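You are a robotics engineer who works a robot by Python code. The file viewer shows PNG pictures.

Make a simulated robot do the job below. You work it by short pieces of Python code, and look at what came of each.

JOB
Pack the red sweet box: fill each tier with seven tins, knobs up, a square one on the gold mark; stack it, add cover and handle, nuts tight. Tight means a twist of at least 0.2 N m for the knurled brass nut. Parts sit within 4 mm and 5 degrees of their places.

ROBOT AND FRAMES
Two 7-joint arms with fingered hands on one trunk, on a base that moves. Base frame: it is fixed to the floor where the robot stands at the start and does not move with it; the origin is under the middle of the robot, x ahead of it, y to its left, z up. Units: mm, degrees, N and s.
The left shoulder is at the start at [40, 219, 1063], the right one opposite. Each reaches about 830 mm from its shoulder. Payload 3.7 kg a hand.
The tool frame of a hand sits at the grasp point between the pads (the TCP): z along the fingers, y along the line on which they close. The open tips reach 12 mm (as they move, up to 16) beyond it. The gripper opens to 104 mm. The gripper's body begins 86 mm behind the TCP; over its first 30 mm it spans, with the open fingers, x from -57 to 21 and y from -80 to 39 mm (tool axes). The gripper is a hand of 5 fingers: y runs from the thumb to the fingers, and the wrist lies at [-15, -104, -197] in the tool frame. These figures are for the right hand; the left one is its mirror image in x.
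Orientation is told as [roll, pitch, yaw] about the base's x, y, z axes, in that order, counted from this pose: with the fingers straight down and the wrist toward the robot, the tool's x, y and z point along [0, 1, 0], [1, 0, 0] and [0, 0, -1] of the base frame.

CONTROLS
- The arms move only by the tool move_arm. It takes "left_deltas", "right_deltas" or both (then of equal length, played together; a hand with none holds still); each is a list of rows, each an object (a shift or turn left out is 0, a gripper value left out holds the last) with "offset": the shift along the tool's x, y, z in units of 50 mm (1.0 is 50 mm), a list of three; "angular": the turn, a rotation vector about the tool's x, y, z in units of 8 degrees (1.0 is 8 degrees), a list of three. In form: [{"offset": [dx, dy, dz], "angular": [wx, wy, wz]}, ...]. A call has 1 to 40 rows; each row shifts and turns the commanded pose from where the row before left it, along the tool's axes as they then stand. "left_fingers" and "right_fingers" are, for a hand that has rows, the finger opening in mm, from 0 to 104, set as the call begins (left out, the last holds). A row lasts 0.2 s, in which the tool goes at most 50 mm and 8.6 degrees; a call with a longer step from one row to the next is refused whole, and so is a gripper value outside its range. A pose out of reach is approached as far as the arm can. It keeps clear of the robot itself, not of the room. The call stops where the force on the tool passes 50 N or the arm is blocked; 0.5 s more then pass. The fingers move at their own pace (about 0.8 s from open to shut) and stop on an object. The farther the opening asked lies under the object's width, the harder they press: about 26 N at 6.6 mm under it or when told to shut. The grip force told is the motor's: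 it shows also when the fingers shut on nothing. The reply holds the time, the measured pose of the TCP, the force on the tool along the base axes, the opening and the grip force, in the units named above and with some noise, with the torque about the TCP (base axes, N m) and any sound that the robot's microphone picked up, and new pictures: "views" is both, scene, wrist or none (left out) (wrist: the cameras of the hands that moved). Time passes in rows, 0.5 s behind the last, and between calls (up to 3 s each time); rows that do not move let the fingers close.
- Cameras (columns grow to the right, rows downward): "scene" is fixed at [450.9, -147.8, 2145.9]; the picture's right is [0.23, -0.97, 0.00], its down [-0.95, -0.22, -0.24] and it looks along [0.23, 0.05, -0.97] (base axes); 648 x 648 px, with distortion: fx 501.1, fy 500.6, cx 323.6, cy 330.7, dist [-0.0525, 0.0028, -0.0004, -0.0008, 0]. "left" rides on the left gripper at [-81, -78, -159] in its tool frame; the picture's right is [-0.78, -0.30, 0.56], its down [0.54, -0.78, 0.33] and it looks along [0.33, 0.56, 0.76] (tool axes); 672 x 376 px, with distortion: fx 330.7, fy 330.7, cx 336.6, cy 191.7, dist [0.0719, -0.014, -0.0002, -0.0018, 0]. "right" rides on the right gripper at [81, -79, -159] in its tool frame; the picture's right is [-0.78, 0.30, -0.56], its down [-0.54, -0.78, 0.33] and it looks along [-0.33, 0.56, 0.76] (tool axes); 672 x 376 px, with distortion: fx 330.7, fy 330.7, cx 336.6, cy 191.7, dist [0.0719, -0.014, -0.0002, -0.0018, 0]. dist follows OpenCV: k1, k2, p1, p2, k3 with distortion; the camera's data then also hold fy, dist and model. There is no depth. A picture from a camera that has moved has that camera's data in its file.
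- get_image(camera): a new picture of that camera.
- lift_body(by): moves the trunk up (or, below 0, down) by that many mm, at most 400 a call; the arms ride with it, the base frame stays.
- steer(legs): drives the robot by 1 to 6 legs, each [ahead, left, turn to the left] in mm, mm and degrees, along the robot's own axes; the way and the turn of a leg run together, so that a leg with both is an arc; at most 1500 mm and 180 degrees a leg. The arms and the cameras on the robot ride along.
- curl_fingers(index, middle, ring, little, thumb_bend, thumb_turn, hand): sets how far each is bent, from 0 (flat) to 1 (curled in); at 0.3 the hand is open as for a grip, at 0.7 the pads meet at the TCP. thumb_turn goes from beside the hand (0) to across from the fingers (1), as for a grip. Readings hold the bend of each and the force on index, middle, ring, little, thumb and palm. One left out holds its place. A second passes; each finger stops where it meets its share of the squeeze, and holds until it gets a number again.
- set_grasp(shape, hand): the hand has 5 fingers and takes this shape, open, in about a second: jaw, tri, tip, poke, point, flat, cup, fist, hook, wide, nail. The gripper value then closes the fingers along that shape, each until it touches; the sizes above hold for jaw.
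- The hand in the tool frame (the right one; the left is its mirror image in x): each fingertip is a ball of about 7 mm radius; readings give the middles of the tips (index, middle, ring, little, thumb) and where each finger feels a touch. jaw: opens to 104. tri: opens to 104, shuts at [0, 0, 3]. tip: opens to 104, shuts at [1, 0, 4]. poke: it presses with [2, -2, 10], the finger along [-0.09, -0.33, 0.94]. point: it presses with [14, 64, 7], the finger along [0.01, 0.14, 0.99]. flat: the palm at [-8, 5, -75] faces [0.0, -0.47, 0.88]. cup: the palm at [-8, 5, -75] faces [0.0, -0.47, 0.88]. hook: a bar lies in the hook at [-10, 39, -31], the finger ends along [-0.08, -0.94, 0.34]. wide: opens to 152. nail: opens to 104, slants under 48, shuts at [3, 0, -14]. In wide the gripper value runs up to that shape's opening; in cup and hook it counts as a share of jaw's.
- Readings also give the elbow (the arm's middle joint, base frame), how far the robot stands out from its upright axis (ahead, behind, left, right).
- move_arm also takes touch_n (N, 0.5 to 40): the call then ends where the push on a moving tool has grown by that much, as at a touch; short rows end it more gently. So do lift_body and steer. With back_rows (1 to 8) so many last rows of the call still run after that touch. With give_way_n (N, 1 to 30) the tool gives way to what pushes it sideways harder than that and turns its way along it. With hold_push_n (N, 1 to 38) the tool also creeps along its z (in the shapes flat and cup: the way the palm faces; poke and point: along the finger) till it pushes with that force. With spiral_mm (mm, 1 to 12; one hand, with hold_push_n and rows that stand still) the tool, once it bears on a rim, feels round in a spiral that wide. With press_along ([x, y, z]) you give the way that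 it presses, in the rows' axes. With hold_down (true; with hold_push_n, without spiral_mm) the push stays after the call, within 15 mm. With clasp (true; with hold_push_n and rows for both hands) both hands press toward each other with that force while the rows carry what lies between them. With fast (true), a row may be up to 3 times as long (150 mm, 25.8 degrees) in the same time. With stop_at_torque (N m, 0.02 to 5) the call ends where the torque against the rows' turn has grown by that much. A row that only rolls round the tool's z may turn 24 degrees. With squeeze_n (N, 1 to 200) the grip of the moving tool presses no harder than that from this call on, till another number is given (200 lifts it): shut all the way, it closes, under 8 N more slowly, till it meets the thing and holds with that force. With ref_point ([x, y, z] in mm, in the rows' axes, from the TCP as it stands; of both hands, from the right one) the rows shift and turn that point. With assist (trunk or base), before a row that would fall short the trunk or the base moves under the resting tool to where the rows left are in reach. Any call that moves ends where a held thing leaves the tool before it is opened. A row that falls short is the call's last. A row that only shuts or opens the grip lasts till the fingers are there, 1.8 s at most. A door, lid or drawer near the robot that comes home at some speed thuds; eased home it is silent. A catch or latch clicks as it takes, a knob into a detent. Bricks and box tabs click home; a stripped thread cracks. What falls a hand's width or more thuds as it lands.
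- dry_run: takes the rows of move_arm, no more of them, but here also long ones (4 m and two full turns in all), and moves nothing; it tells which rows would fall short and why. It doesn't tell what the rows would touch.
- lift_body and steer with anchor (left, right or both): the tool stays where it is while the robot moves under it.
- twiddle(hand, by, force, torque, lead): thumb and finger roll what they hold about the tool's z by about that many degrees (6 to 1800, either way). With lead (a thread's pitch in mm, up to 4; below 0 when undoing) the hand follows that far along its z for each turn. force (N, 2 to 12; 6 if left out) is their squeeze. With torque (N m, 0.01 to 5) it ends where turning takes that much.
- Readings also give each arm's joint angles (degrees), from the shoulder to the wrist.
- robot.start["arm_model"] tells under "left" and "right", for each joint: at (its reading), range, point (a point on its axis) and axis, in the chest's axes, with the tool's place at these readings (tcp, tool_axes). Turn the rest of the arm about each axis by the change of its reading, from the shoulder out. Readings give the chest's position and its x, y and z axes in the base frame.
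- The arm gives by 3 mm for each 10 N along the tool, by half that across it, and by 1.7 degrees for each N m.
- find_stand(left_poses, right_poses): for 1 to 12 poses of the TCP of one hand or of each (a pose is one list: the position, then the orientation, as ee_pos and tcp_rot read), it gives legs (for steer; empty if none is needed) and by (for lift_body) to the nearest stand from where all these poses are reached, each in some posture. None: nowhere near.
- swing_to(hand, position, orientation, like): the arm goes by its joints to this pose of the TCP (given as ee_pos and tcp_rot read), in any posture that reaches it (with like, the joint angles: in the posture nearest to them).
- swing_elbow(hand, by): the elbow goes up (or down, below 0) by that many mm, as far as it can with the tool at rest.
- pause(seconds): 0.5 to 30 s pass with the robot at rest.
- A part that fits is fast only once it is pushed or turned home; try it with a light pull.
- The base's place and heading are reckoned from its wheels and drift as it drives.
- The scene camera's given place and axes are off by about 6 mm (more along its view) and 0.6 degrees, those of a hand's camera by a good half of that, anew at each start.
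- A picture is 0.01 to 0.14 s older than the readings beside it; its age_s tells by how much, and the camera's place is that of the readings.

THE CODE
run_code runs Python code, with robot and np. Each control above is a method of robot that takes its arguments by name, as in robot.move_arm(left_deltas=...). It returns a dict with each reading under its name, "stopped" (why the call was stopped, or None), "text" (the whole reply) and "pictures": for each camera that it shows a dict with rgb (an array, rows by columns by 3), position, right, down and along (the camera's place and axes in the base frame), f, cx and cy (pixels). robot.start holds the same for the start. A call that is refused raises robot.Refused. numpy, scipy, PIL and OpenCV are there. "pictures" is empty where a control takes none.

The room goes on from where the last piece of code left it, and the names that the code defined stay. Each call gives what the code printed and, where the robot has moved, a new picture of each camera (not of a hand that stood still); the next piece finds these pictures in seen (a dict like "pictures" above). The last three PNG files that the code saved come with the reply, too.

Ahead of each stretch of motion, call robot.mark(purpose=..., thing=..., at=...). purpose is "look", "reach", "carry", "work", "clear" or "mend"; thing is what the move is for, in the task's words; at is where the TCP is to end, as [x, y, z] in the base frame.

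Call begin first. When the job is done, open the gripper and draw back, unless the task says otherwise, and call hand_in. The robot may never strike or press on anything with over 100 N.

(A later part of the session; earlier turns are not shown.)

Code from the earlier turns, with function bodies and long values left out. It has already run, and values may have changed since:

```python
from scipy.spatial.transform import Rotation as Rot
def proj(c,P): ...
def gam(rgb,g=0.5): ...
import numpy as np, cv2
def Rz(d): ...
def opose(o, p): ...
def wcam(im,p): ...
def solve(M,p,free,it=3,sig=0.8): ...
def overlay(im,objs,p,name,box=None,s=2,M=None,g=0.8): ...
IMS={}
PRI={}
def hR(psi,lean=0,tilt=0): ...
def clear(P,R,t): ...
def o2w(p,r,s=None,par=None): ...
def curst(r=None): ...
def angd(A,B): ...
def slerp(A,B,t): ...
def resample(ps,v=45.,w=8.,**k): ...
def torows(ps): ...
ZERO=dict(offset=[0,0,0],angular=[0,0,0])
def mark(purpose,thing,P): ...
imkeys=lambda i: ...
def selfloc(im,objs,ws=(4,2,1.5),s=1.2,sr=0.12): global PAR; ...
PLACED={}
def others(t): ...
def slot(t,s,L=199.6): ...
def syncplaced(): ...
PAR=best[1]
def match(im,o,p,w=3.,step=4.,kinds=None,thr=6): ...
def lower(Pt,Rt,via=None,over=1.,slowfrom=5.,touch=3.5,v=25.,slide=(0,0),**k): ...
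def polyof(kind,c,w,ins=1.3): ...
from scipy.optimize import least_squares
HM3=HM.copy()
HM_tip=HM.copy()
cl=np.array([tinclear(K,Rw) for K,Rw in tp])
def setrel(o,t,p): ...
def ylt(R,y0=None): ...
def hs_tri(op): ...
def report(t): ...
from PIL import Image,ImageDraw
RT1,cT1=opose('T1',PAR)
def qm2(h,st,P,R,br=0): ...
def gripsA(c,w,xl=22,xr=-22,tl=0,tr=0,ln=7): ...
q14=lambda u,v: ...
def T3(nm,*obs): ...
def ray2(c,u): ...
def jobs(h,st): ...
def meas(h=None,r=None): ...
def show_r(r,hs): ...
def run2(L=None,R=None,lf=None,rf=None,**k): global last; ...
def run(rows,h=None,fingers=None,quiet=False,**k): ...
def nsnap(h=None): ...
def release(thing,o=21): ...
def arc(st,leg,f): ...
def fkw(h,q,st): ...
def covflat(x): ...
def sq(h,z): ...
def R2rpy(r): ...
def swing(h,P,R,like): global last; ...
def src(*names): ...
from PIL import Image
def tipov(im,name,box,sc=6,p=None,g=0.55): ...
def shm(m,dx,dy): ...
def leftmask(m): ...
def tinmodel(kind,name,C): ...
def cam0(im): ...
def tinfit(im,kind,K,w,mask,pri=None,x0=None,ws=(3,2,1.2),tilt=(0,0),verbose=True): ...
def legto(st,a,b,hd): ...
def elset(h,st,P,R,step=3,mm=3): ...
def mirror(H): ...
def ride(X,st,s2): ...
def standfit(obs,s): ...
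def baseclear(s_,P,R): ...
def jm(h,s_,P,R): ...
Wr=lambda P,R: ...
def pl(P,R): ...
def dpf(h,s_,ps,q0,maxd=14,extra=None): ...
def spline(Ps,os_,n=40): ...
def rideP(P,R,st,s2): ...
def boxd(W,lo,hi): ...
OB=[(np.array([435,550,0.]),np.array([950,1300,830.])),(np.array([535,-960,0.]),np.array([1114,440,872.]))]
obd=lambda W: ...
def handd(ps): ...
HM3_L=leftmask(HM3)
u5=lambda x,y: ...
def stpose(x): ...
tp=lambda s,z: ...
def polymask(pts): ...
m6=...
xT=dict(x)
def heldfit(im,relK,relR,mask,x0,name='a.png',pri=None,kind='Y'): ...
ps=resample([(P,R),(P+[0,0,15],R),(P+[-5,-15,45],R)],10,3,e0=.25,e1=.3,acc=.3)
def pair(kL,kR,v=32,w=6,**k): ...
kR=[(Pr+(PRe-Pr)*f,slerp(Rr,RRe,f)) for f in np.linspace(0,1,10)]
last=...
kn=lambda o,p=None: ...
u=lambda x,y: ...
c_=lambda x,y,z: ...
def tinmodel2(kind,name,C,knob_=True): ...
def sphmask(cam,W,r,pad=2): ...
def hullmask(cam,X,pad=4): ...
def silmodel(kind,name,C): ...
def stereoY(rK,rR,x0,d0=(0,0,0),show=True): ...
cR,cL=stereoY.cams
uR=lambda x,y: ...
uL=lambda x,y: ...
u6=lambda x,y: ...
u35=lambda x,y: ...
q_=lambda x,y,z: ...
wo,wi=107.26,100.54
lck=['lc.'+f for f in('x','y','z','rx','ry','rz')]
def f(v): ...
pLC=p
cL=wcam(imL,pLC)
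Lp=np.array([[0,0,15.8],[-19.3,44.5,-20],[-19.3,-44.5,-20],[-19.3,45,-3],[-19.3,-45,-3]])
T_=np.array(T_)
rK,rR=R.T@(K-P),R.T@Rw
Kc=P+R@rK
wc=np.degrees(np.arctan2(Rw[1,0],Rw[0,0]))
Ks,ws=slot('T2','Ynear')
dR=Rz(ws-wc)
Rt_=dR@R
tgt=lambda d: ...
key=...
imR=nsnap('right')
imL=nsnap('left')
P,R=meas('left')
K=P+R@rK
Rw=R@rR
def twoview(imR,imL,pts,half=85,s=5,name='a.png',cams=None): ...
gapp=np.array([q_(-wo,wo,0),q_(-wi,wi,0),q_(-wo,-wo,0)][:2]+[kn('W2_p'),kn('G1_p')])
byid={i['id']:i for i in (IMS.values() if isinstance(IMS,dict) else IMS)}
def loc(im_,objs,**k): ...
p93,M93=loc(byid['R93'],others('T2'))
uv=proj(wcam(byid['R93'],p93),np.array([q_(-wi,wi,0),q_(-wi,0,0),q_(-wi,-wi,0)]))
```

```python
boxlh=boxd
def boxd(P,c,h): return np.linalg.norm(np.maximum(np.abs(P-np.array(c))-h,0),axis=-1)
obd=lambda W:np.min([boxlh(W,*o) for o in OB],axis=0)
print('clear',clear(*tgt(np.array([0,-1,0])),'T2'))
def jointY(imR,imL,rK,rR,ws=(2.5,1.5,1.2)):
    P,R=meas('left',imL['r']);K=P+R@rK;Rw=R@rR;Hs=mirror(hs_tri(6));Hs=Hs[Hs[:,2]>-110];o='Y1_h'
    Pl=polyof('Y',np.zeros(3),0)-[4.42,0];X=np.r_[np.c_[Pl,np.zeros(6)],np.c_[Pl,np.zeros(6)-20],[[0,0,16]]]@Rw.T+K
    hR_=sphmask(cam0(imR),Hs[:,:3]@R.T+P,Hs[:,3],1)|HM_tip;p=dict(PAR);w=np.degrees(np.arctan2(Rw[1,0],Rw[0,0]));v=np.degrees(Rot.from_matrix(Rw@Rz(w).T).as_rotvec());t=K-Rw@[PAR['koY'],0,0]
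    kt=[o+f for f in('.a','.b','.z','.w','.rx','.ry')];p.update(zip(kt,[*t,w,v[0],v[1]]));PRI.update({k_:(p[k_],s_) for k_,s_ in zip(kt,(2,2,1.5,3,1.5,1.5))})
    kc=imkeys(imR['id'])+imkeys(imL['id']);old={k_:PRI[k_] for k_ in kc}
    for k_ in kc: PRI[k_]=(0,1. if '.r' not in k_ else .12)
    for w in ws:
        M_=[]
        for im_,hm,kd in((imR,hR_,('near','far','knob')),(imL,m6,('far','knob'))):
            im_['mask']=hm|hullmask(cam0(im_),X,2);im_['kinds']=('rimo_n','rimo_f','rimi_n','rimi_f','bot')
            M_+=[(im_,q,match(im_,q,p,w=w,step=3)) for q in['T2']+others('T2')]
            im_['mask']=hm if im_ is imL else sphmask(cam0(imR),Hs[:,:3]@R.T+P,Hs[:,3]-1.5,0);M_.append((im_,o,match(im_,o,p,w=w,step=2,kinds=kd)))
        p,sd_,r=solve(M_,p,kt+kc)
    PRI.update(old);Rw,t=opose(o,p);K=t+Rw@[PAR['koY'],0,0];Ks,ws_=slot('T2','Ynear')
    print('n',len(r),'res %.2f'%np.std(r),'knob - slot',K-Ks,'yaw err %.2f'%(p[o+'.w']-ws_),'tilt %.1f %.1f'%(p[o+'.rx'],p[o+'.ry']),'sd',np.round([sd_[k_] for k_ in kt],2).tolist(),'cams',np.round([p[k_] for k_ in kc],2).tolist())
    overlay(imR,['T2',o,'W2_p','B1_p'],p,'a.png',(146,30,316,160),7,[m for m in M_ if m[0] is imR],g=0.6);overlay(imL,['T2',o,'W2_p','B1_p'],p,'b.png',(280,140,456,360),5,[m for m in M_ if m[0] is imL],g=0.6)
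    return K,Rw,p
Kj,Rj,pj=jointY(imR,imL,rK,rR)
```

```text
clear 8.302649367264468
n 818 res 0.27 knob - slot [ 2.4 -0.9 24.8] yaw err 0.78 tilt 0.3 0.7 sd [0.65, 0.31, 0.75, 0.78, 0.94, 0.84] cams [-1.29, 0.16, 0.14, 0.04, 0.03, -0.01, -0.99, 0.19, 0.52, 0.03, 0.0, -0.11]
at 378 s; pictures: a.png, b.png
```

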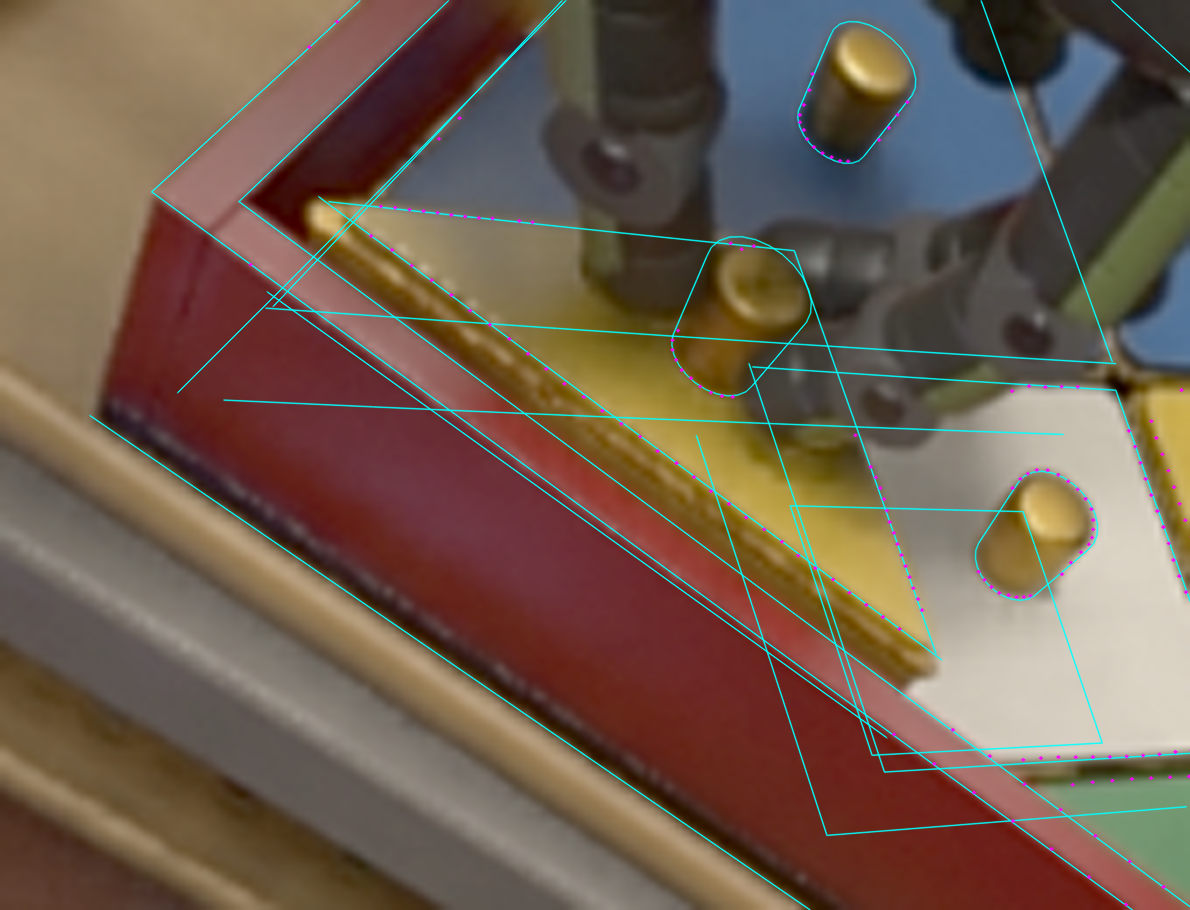

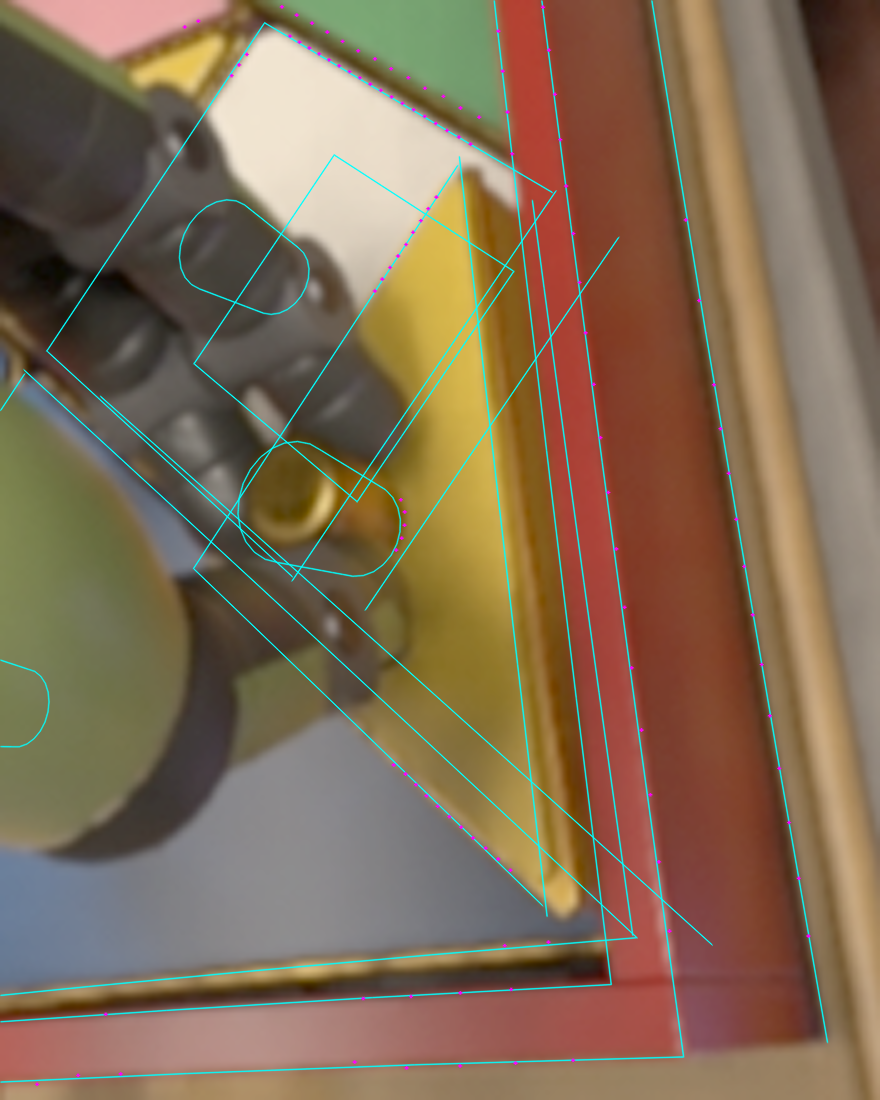

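```python
P,R=meas('left');dR=Rz(-0.7);Kn=P+R@rK;Pt=Kn+dR@(P-Kn)+[-2.0,-0.1,-24.8];Rt_=dR@R
lower(Pt,Rt_,via=P[2]-2.5,over=1.5,touch=2.5);print(meas()[0]-Pt,last['left_touch'])
imR=nsnap('right');imL=nsnap('left');Kj,Rj,pj=jointY(imR,imL,rK,rR)
```

```text
L t=380.5 P [ 589.9 -697.6  904.4] ylt [-73.9  -0.2   0.4] F [0.3, 0.0, 0.9] M [-0.02, -0.03, -0.01] open 5.9 grip 7.8 [6.3, 3.0, 0.2, 0.0, 6.0, 0.0] q [66, 8, -73, 91, 46, -72, 36] elb [ 650. -316. 1047.]
[-1.2  2.1 -1.8] [[-5.9, 8.5, 3.8], [3.9, 5.5, 3.1], None, None, [-1.8, -3.6, 2.9]]
n 736 res 0.26 knob - slot [ 0.2 -0.7 -2. ] yaw err -1.00 tilt -0.1 1.5 sd [0.79, 0.58, 1.0, 1.25, 1.24, 1.35] cams [-1.4, 0.11, -0.07, 0.03, 0.01, 0.01, -0.33, -1.02, 0.29, -0.01, -0.02, -0.03]
at 381 s; pictures: scene, left, a.png, b.png
```

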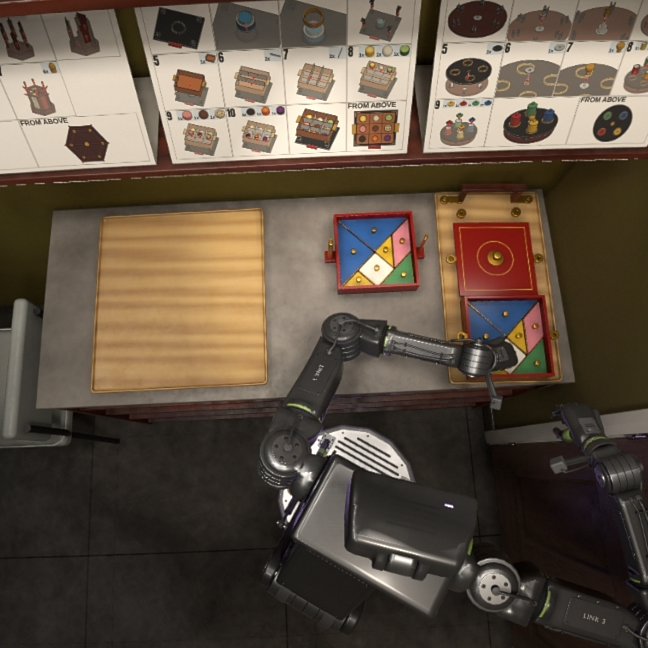

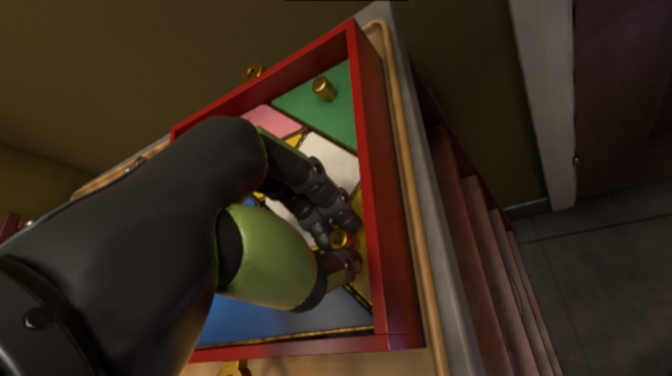

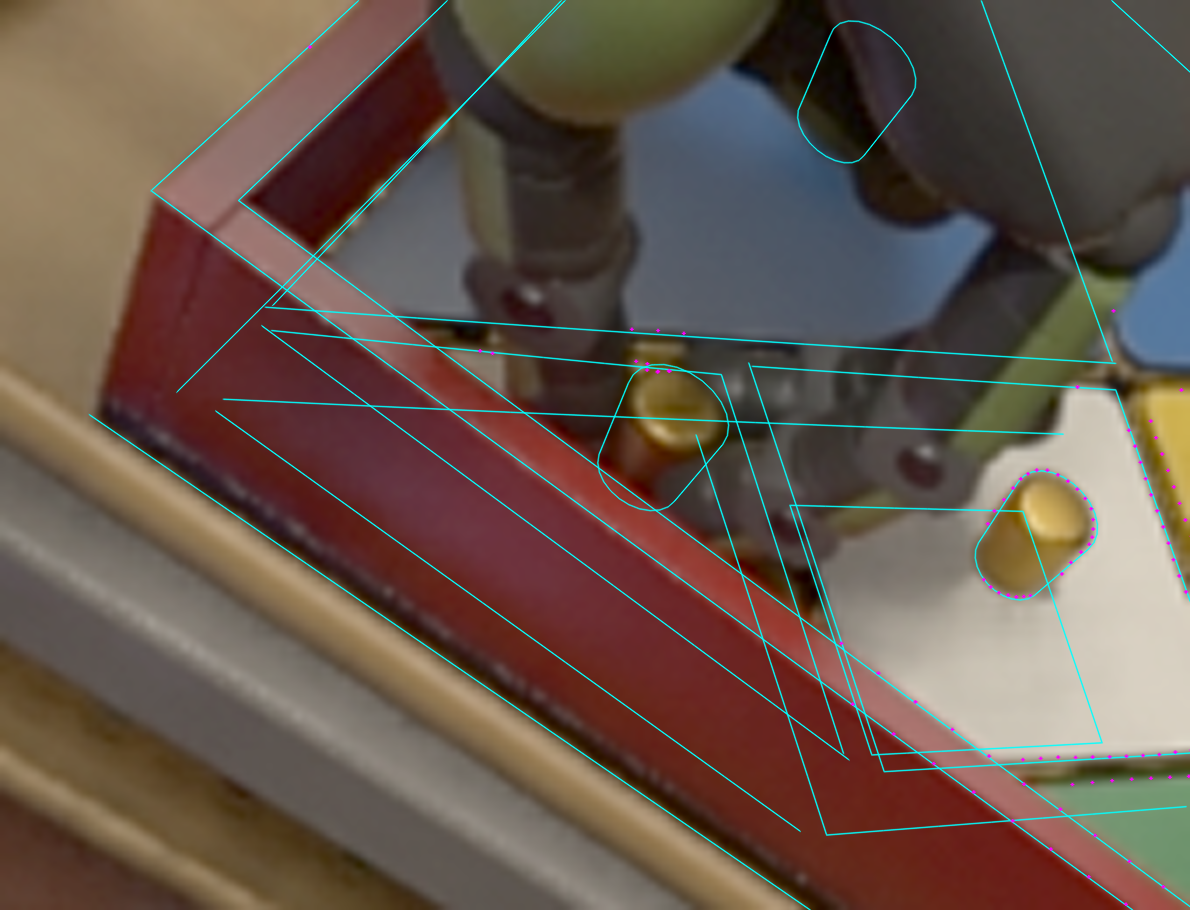

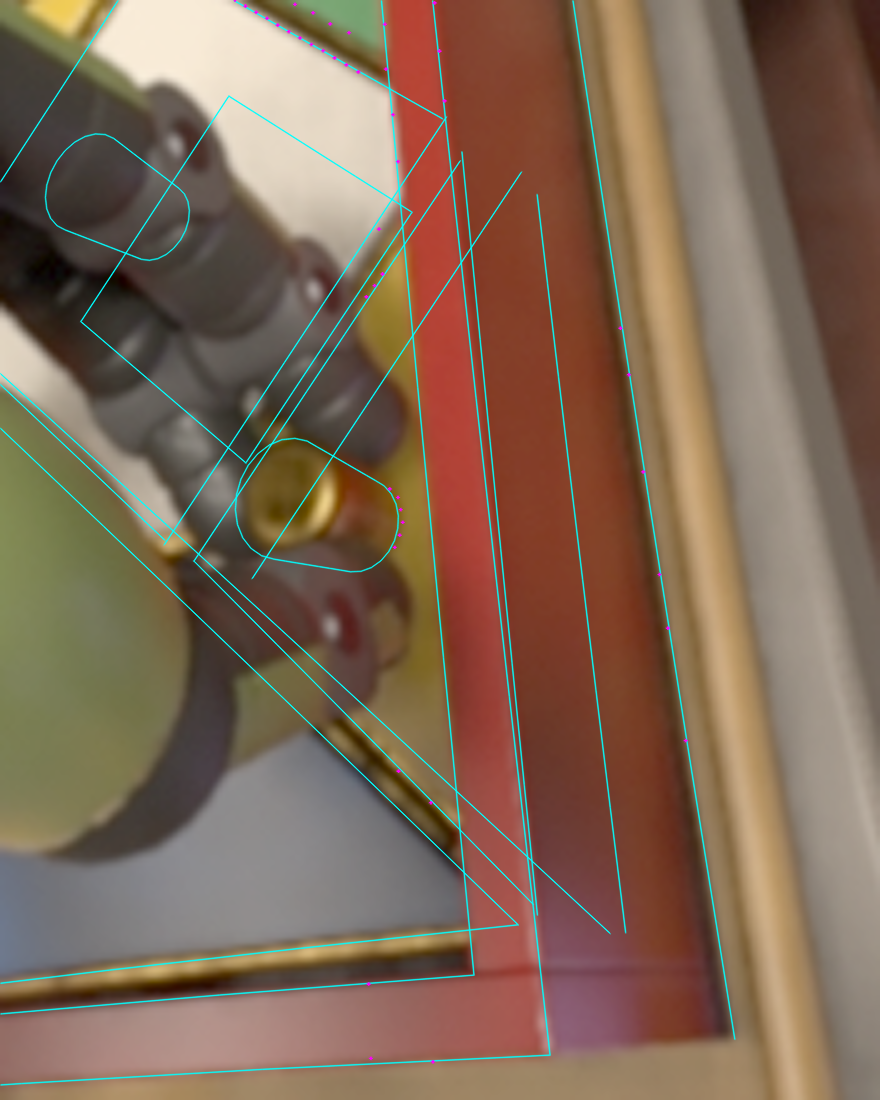

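```python
P,R=meas('left');mark('clear','small yellow tin',P+[0,0,60]);run([ZERO],fingers=19);print(last['left_touch'])
P,R=meas('left');ps=resample([(P,R),(P+[0,0,30],R),(P+[12,0,65],R)],14,4,e0=.3,e1=.5,acc=.4);run(torows(ps))
imR=nsnap('right');imL=nsnap('left')
# what pose does the controller count from?
for h in('left','right'):
    for off in([0,0,0],[20,0,0],[-20,0,0]):
        t_=robot.dry_run(**{h+'_deltas':[{'offset':off}]})['text'];print(h,off,t_[t_.find('fingertips'):][:230])
```

```text
L t=381.8 P [ 590.1 -698.   904.1] ylt [-73.9  -0.2   0.5] F [-0.06, 0.22, 0.22] M [0.02, 0.02, 0.01] open 18.7 grip 0.0 [0.0, 0.1, 0.0, 0.0, 0.0, 0.0] q [66, 8, -73, 91, 46, -72, 36] elb [ 650. -316. 1047.]
Traceback (most recent call last):
  File "code222", line 1, in <module>
    P,R=meas('left');mark('clear','small yellow tin',P+[0,0,60]);run([ZERO],fingers=19);print(last['left_touch'])
                                                                                              ~~~~^^^^^^^^^^^^^^
KeyError: 'left_touch'
at 382 s; pictures: scene, left
```

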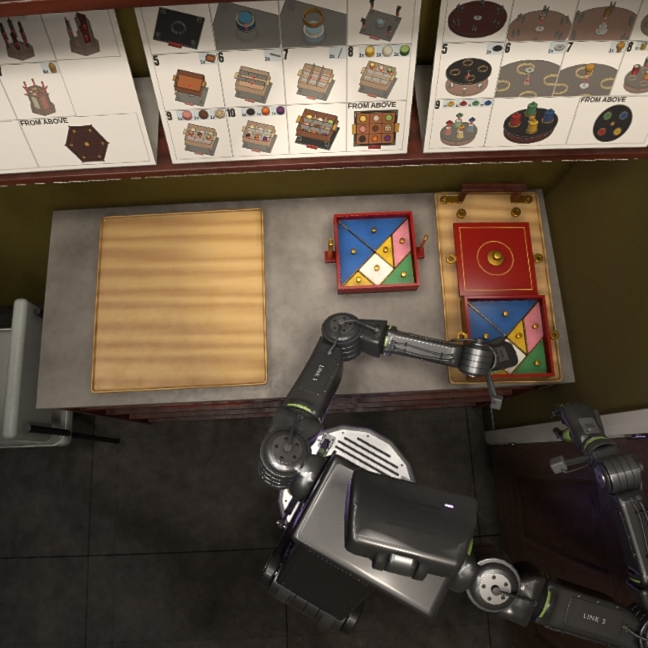

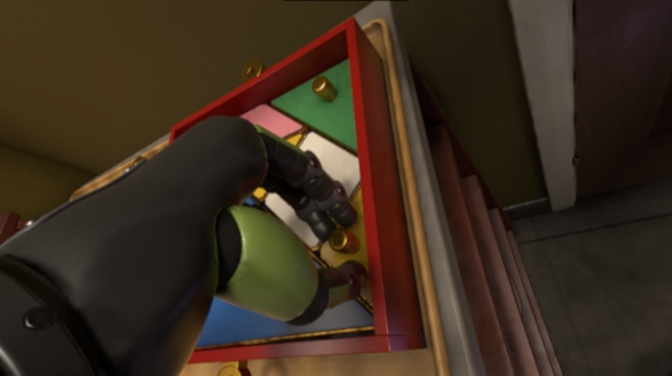

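```python
for h in('left','right'):
    for off in([0,0,0],[20,0,0],[-20,0,0]):
        t_=robot.dry_run(**{h+'_deltas':[{'offset':off}]})['text'];print(h,off,t_[t_.find('fingertips'):][:230].replace('\n',' '))
st=curst();print(st)
Rt,cT2=opose('T2',PAR);wT2=PAR['T2.w'];wT1=PAR['T1.w'];print(cT2,wT2,cT1,wT1)
poses=[(cT2+[0,0,40],wT2),(cT2,wT2),(cT2+[0,0,60],wT2),(cT2+[20,25,120],wT2),((cT2+cT1)/2+[0,0,135],0),(cT1+[0,0,135],wT1),(cT1+[0,0,47],wT1)]
for c,w in poses:
    g=gripsA(c,w);print(c.round(),*['%s m%d q%s'%(h[0],*[(m,np.round(q).astype(int).tolist()) for m,q,e in [qm2(h,st,*g[h])]][0]) for h in('left','right')])
```

```text
left [0, 0, 0] fingertips at the last pose, as now bent (base frame): [[774.0, -517.0, 901.0], [788.0, -507.0, 901.0], [789.0, -479.0, 962.0], [798.0, -471.0, 968.0], [762.0, -483.0, 902.0]]
left [20, 0, 0] fingertips at the last pose, as now bent (base frame): [[1615.0, 24.0, 901.0], [1629.0, 33.0, 901.0], [1630.0, 62.0, 962.0], [1639.0, 69.0, 968.0], [1603.0, 58.0, 902.0]]
left [-20, 0, 0] fingertips at the last pose, as now bent (base frame): [[-68.0, -1057.0, 902.0], [-53.0, -1048.0, 902.0], [-53.0, -1019.0, 963.0], [-43.0, -1012.0, 969.0], [-80.0, -1023.0, 903.0]]
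right [0, 0, 0] fingertips at the last pose, as now bent (base frame): [[668.0, -632.0, 1005.0], [651.0, -646.0, 1057.0], [653.0, -662.0, 1065.0], [655.0, -673.0, 1072.0], [637.0, -641.0, 1007.0]]
right [20, 0, 0] fingertips at the last pose, as now bent (base frame): [[387.0, 328.0, 1003.0], [370.0, 314.0, 1054.0], [372.0, 298.0, 1063.0], [374.0, 287.0, 1070.0], [356.0, 319.0, 1004.0]]
right [-20, 0, 0] fingertips at the last pose, as now bent (base frame): [[949.0, -1591.0, 1007.0], [932.0, -1606.0, 1059.0], [934.0, -1622.0, 1067.0], [936.0, -1633.0, 1074.0], [918.0, -1600.0, 1009.0]]
[np.float64(237.15537148464233), np.float64(-351.88117149594564), np.float64(-31.473554343854794), np.float64(1167.9)]
[ 666.9 -752.6  913.8] -1.27 [ 916.4 -423.7  910.7] 0.6162597927403493
[ 667. -753.  954.] l m15 q[87, -8, -91, 44, 52, -78, 90] r m19 q[45, 46, -35, 108, 64, -79, 14]
[ 667. -753.  914.] l m14 q[82, -9, -89, 42, 46, -76, 90] r m18 q[43, 48, -40, 107, 63, -71, 13]
[ 667. -753.  974.] l m15 q[89, -8, -90, 45, 53, -79, 89] r m18 q[49, 46, -35, 108, 66, -80, 15]
[ 687. -728. 1034.] l m20 q[97, -2, -92, 50, 61, -82, 86] r m21 q[55, 36, -30, 107, 63, -94, 18]
[ 792. -588. 1047.] l m42 q[105, 22, -105, 66, 71, -72, 82] r m39 q[112, 24, -108, 95, 89, -48, 47]
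[ 916. -424. 1046.] l m43 q[100, 38, -98, 53, 73, -64, 54] r m10 q[98, -13, -90, 54, 80, -60, 42]
[ 916. -424.  958.] l m46 q[90, 39, -96, 55, 67, -57, 59] r m10 q[88, -12, -92, 56, 69, -55, 45]
at 382 s; pictures: scene
```

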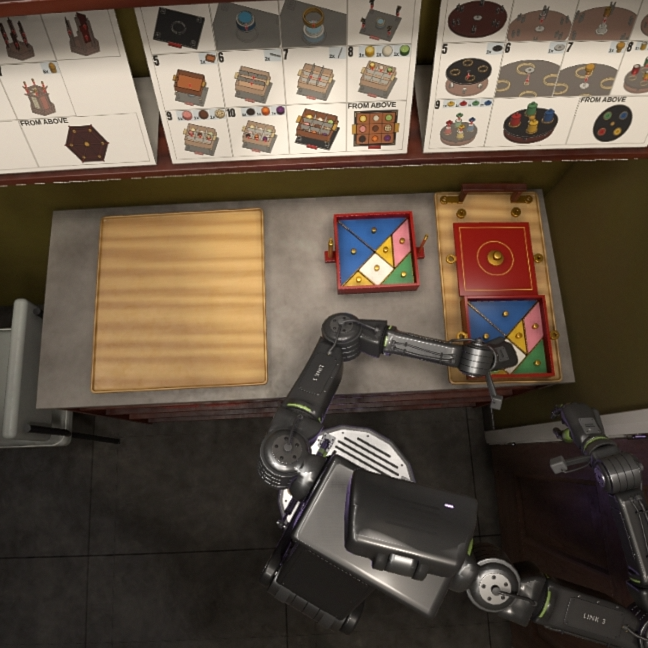

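```python
import ast
def _tips(h,rows):
    t_=robot.dry_run(**{h+'_deltas':rows})['text'];i=t_.find('(base frame): [[');return np.array(ast.literal_eval(t_[i+14:t_.find(']]',i)+2]))
def cmdpose(h):
    ax=[(_tips(h,[{'offset':list(map(float,e*d))}])-_tips(h,[{'offset':list(map(float,-e*d))}])).mean(0)/(100*d) for e,d in((np.eye(3)[0],70.),(np.eye(3)[1],70.))]
    Mx=np.c_[ax[0],ax[1],np.cross(*ax)];U_,_,V_=np.linalg.svd(Mx);R=U_@V_
    P=np.mean([_tips(h,[{'angular':list(map(float,v*22.5))}]) for v in np.r_[np.zeros((1,3)),np.eye(3)]],axis=(0,1))
    return o2w(P,R)
for h in('left','right'):
    Pc,Rc=cmdpose(h);P,R=meas(h);print(h,Pc,ylt(Rc),'measured - commanded',P-Pc,np.degrees(Rot.from_matrix(R@Rc.T).as_rotvec()))
def dry2(kL=None,kR=None,full=False):
    a={}
    if kL: a['left_deltas']=torows(kL)
    if kR: a['right_deltas']=torows(kR)
    t_=robot.dry_run(**a)['text'];return t_ if full else '; '.join(l for l in t_.split('\n') if 'fingertips' not in l)
cl,cr=cmdpose('left'),cmdpose('right');G=[gripsA(c,w) for c,w in poses]
kL=[cl,(cl[0]+[0,0,45],cl[1]),(cl[0]+[70,-10,75],hR(-45,-2)),(G[0]['left'][0]+[0,0,10],G[0]['left'][1])]+[g['left'] for g in G[1:]]
kR=[cr,cr,(cr[0]+[50,10,-20],hR(0,3)),(G[0]['right'][0]+[0,0,10],G[0]['right'][1])]+[g['right'] for g in G[1:]]
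print(dry2(kL,kR))
```

```text
Traceback (most recent call last):
  File "code224", line 10, in <module>
    Pc,Rc=cmdpose(h);P,R=meas(h);print(h,Pc,ylt(Rc),'measured - commanded',P-Pc,np.degrees(Rot.from_matrix(R@Rc.T).as_rotvec()))
          ~~~~~~~^^^
  File "code224", line 5, in cmdpose
    ax=[(_tips(h,[{'offset':list(map(float,e*d))}])-_tips(h,[{'offset':list(map(float,-e*d))}])).mean(0)/(100*d) for e,d in((np.eye(3)[0],70.),(np.eye(3)[1],70.))]
         ~~~~~^^^^^^^^^^^^^^^^^^^^^^^^^^^^^^^^^^^^^
  File "code224", line 3, in _tips
    t_=robot.dry_run(**{h+'_deltas':rows})['text'];i=t_.find('(base frame): [[');return np.array(ast.literal_eval(t_[i+14:t_.find(']]',i)+2]))
       ~~~~~~~~~~~~~^^^^^^^^^^^^^^^^^^^^^^
Refused: 70.0 is not a number from -30 to 30
at 382 s; pictures: none, as the robot has not moved
```

```python
def cmdpose(h):
    ax=[(_tips(h,[{'offset':list(map(float,e*30))}]*2)-_tips(h,[{'offset':list(map(float,-e*30))}]*2)).mean(0)/6000 for e in np.eye(3)[:2]]
    Mx=np.c_[ax[0],ax[1],np.cross(*ax)];U_,_,V_=np.linalg.svd(Mx);R=U_@V_
    P=np.mean([_tips(h,[{'angular':list(map(float,v*11.25))}]*2) for v in np.r_[np.zeros((1,3)),np.eye(3)]],axis=(0,1))
    return o2w(P,R)
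import time;t0=time.time()
for h in('left','right'):
    Pc,Rc=cmdpose(h);P,R=meas(h);print(h,Pc,ylt(Rc),'measured - commanded',P-Pc,np.degrees(Rot.from_matrix(R@Rc.T).as_rotvec()))
print(time.time()-t0)
def dry2(kL=None,kR=None,full=False):
    a={}
    if kL: a['left_deltas']=torows(kL)
    if kR: a['right_deltas']=torows(kR)
    t_=robot.dry_run(**a)['text'];return t_ if full else '; '.join(l for l in t_.split('\n') if 'fingertips' not in l)
cl,cr=cmdpose('left'),cmdpose('right');G=[gripsA(c,w) for c,w in poses]
kL=[cl,(cl[0]+[0,0,45],cl[1]),(cl[0]+[70,-10,75],hR(-45,-2)),(G[0]['left'][0]+[0,0,10],G[0]['left'][1])]+[g['left'] for g in G[1:]]
kR=[cr,cr,(cr[0]+[50,10,-20],hR(0,3)),(G[0]['right'][0]+[0,0,10],G[0]['right'][1])]+[g['right'] for g in G[1:]]
print(dry2(kL,kR))
```

```text
left [ 589.7 -698.4  905. ] [-74.   -0.    0.2] measured - commanded [ 0.4  0.4 -0.9] [0.3 0.2 0.1]
right [ 436.1 -796.8 1009.5] [-0.4 -0.1  0.2] measured - commanded [ 0.8 -0.2  0.3] [ 0.   0.1 -0. ]
23.378733158111572
every row is in reach
at 382 s; pictures: scene
```

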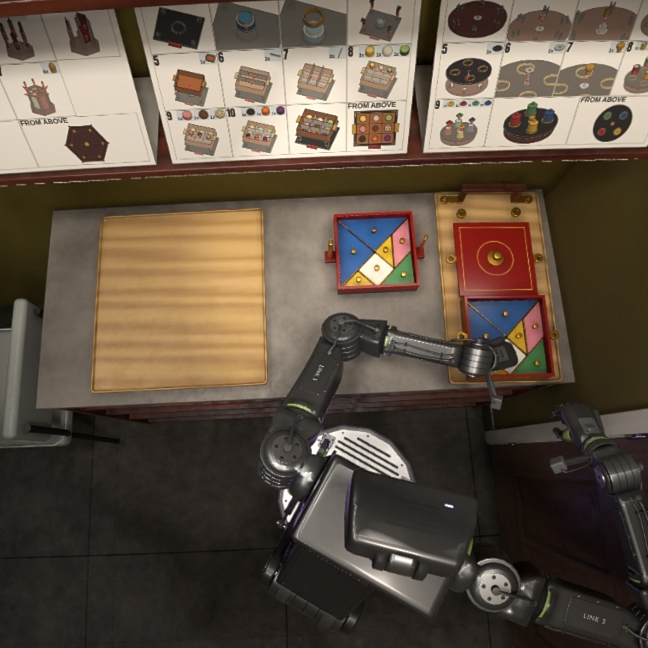

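```python
CMD={'left':cl,'right':cr}
def play(pl=None,pr=None,lf=None,rf=None,**k):
    "paths start at the commanded poses"
    r=run2(L=torows(pl) if pl else None,R=torows(pr) if pr else None,lf=lf,rf=rf,**k)
    for h,p in(('left',pl),('right',pr)):
        if p:
            CMD[h]=p[-1] if not r['stopped'] and not k.get('hold_push_n') and not k.get('give_way_n') else cmdpose(h)
            print('   ',h,'meas-cmd',meas(h)[0]-CMD[h][0],'cmd-goal',CMD[h][0]-p[-1][0])
    return r
def timed(keys,ts,n):
    "keys at row times ts, smooth in between"
    from scipy.interpolate import PchipInterpolator
    R0=keys[0][1];X=np.array([np.r_[P,Rot.from_matrix(R@R0.T).as_rotvec()] for P,R in keys]);ts=np.array(ts,float)
    f=PchipInterpolator(np.r_[ts[0]-1,ts,ts[-1]+1],np.r_[X[:1],X,X[-1:]]);return [(x[:3],Rot.from_rotvec(x[3:]).as_matrix()@R0) for x in f(np.clip(np.arange(n+1),ts[0],ts[-1]))]
gl,gr=gripsA(cT2,wT2)['left'],gripsA(cT2,wT2)['right'];hv=np.array([0,0,48.])
pl_=timed([cl,(cl[0]+[0,0,24],cl[1]),(cl[0]+[25,0,58],hR(-66,-1)),(cl[0]+[110,-18,66],hR(-30,-4)),(gl[0]+hv,gl[1])],[0,3,6,11,17],17)
pr_=timed([cr,cr,(cr[0]+[55,12,-18],hR(-.8,3)),(gr[0]+hv,gr[1])],[0,7,12,17],17)
HL=mirror(hs_tri(19));HR=hs_tri(60);dm=[]
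for (P,R),(Q,S_) in zip(pl_,pr_):
    A=HL[:,:3]@R.T+P;B=HR[:,:3]@S_.T+Q;dm.append(round((np.linalg.norm(A[:,None]-B[None],axis=2)-HL[:,3][:,None]-HR[:,3][None]).min()))
HS=HL;print(dm,[round(clear(P,R,'T2')) for P,R in pl_],max(angd(a[1],b[1]) for a,b in zip(pl_[:-1],pl_[1:])));t_=dry2(pl_,pr_);print(t_)
if t_.startswith('every') and min(dm)>15:
    mark('reach','upper tier, by its near and far wall',gl[0])
    last=robot.set_grasp(shape='jaw',hand='right')
    play(pl_,pr_,rf=24)
```

```text
[112, 111, 109, 106, 108, 112, 110, 105, 96, 86, 79, 76, 76, 80, 84, 88, 91, 93] [6, 7, 10, 14, 25, 41, 49, 52, 57, 62, 67, 65, 55, 45, 37, 33, 31, 30] 8.396591151192874
every row is in reach
L t=386.8 P [ 771.2 -734.5  952. ] ylt [-1.2 -6.9  0.3] F [-0.5, 0.4, -0.3] M [-0.01, 0.02, 0.03] open 18.7 grip 0.0 [0.1, 0.1, 0.1, 0.1, 0.0, 0.0] q [83, -8, -80, 44, 41, -82, 86] elb [ 617. -401. 1137.]
R t=386.8 P [ 563.8 -773.2  952.4] ylt [-1.1  7.   0. ] F [-0.2, 0.0, 0.0] M [-0.02, -0.01, -0.06] open 23.9 grip 0.1 [0.1, 0.0, 0.0, 0.0, 0.1, 0.0] q [93, 59, -97, 108, 82, -48, 24] elb [ 172. -871. 1177.]
    left meas-cmd [ 0.  -1.6 -1.8] cmd-goal [0. 0. 0.]
    right meas-cmd [ 1.3 -0.9 -1.4] cmd-goal [0. 0. 0.]
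at 387 s; pictures: scene, right, left
```

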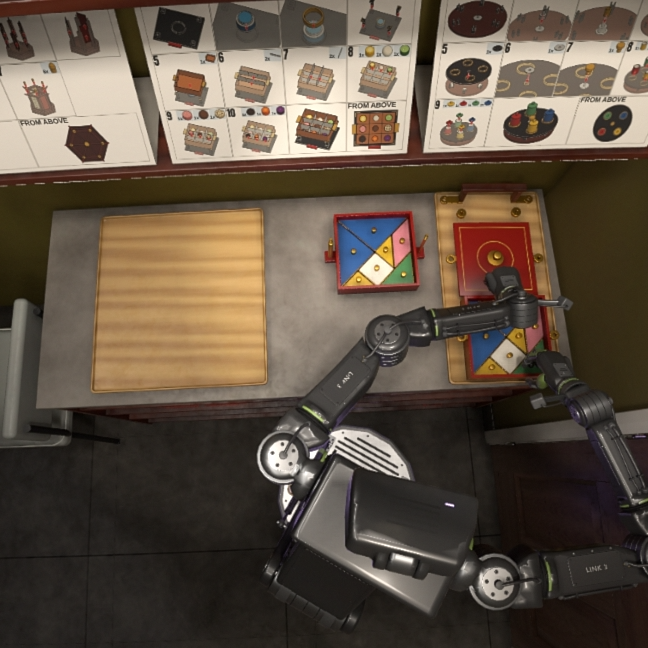

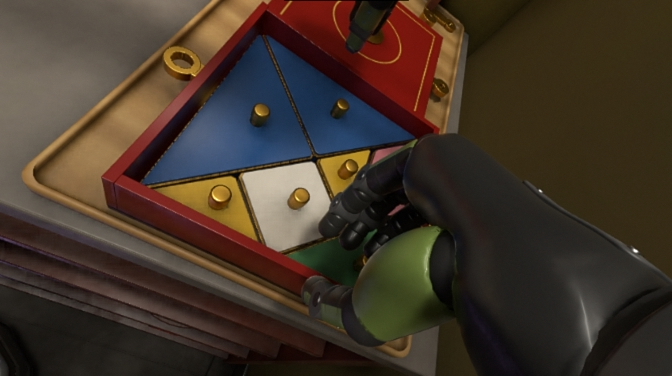

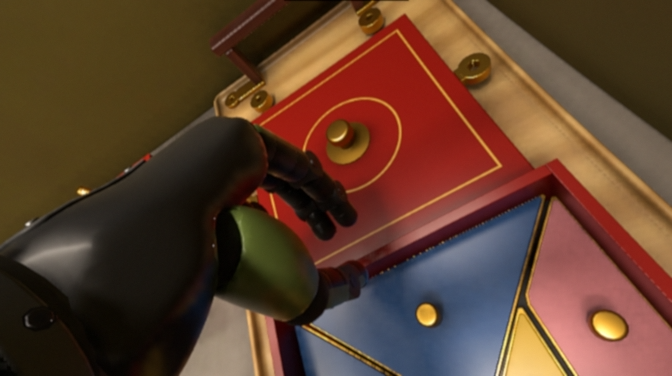

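```python
imR=nsnap('right');imL=nsnap('left');mJ=HM3|polymask([(335,0),(400,0),(365,58),(343,55)]);imR['mask']=mJ;imR['kinds']=('rimo_n','rimo_f','rimi_n','rimi_f','bot');imR['notbot']=True
pR_,MR=loc(imR,['T2']+others('T2'));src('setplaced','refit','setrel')
Ks,ws=slot('T2','Ynear');o='Y1_p';t=Ks+[0,-1,0]-Rz(ws)@[PAR['koY'],0,0];p=dict(pR_);p.update({o+'.a':t[0],o+'.b':t[1],o+'.z':t[2],o+'.w':ws,o+'.rx':0.,o+'.ry':0.})
for w in(2.5,1.5,1.2):
    M_=[(imR,o,match(imR,o,p,w=w,step=2))];p,sd_,r=solve(M_,p,[o+'.a',o+'.b',o+'.w'])
print(len(r),np.std(r),opose(o,p)[1]+opose(o,p)[0]@[PAR['koY'],0,0]-Ks,p[o+'.w']-ws);overlay(imR,['T2',o]+others('T2'),p,'a.png',(90,0,460,330),4,M_+MR,g=0.6);pY=p
for xr,tr in((-22,0),(-22,-6),(-22,-10),(-10,0),(0,0),(-10,-6)):
    Pg,Rg=gripsA(cT2,wT2,xr=xr,tr=tr)['right'];c=dict(cam0(imR));P,R=meas('right');dR=Rg@R.T
    c['position']=Pg+dR@(c['position']-P)
    for k_ in('right','down','along'): c[k_]=dR@c[k_]
    print(xr,tr,proj(c,np.array([q_(0,121.6,-4),q_(0,-121.6,-4),q_(-wo,wo,-47),q_(-wo,-wo,-47),q_(-wo,wo,-90),q_(-wo,-wo,-90)])).round().tolist())
```

```text
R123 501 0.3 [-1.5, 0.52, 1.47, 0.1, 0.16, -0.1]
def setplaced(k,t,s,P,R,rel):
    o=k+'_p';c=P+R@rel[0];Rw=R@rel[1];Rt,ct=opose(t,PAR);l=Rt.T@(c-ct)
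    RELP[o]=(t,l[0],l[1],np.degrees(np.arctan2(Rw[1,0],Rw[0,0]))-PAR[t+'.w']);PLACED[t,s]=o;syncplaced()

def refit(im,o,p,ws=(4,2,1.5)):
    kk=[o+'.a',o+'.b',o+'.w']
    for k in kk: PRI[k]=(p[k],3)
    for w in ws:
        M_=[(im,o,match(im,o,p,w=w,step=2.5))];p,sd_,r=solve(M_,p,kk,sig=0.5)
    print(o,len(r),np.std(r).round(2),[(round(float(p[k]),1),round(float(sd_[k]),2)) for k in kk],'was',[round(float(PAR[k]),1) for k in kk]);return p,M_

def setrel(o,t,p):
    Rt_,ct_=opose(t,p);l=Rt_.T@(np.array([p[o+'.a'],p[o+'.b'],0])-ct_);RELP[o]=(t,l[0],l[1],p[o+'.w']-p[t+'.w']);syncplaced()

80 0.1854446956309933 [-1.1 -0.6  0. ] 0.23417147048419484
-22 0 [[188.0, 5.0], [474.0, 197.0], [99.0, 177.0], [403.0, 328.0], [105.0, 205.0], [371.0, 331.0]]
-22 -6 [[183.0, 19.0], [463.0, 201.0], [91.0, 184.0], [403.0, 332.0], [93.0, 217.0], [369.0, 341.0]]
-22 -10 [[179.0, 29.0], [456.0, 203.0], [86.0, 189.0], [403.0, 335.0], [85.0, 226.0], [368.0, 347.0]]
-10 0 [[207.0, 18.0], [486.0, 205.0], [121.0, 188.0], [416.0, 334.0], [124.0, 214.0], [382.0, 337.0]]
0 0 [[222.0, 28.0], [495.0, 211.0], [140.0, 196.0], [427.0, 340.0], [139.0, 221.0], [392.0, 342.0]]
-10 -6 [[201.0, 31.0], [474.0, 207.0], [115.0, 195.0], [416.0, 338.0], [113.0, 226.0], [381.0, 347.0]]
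at 387 s; pictures: a.png
```

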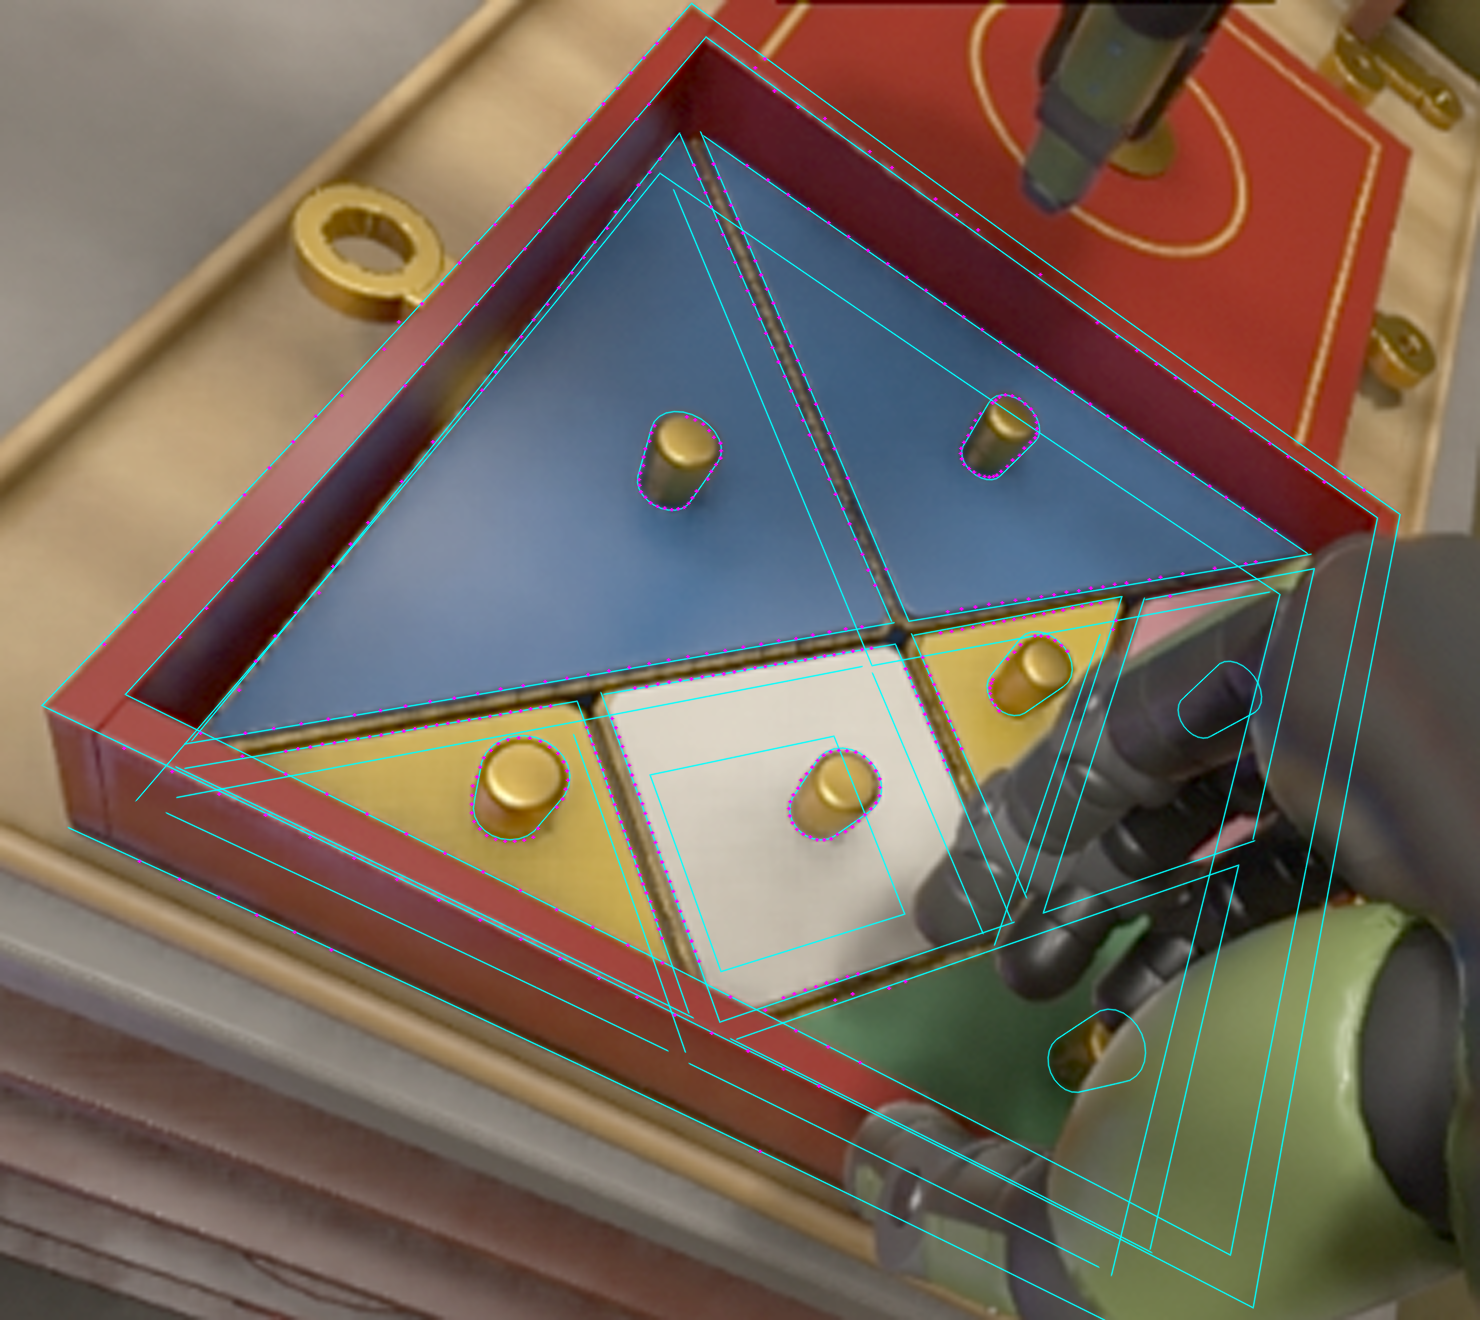

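```python
setrel('Y1_p','T2',pY);PLACED['T2','Ynear']='Y1_p';syncplaced();report('T2')
imL['mask']=HM3_L;imL['kinds']=('rimo_n','rimo_f','rimi_n','rimi_f');imL['notbot']=True
P2,R2=selfloc(imL,['T2','B3_p','P1_p','Y4_p','B1_p'],s=1.5,sr=.15,ws=(4,2.5,1.5));print('true - cmd',P2-CMD['left'][0],np.degrees(Rot.from_matrix(R2@CMD['left'][1].T).as_rotvec()))
overlay(imL,['T2','B3_p','P1_p','Y4_p','B1_p'],selfloc.p,'a.png',(240,130,672,376),3.5,selfloc.M,g=0.6)
GR=dict(xl=16,xr=-12,tr=-4);G=[gripsA(c,w,**GR) for c,w in poses]
print([[round(qm2(h,st,*g[h])[0]) for g in G] for h in('left','right')]);print(dry2([CMD['left']]+[g['left'] for g in G[1:]],[CMD['right']]+[g['right'] for g in G[1:]]))
print(last['right_fingertips'])
```

```text
T2 Bfar B3_p [ 0.1 -0.8] 0.1
T2 W W2_p [-0.8 -0.5] 0.1
T2 Bleft B1_p [-0.1 -1.1] 0.8
T2 G G1_p [-1.7  1.2] 0.0
T2 P P1_p [ 0.1 -0.8] 0.4
T2 Ymid Y4_p [0.9 0.5] 0.8
T2 Ynear Y1_p [-1.1 -0.6] 0.2
selfloc n=188 res 0.61 dTCP [-0.8  1.3 -0.8] drot [0.15, 0.03, 0.32] sd [0.52, 0.51, 0.34]
true - cmd [-0.8 -0.3 -2.6] [0.3 0.3 0.4]
[[13, 12, 13, 19, 42, 41, 44], [18, 18, 20, 21, 39, 12, 12]]
every row is in reach
[[5.8, 19.0, 3.7], [-10.9, 18.7, 4.3], [-28.3, 20.1, 0.8], [-42.1, 20.4, -12.3], [0.4, -20.0, 2.8]]
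at 387 s; pictures: scene, a.png
```

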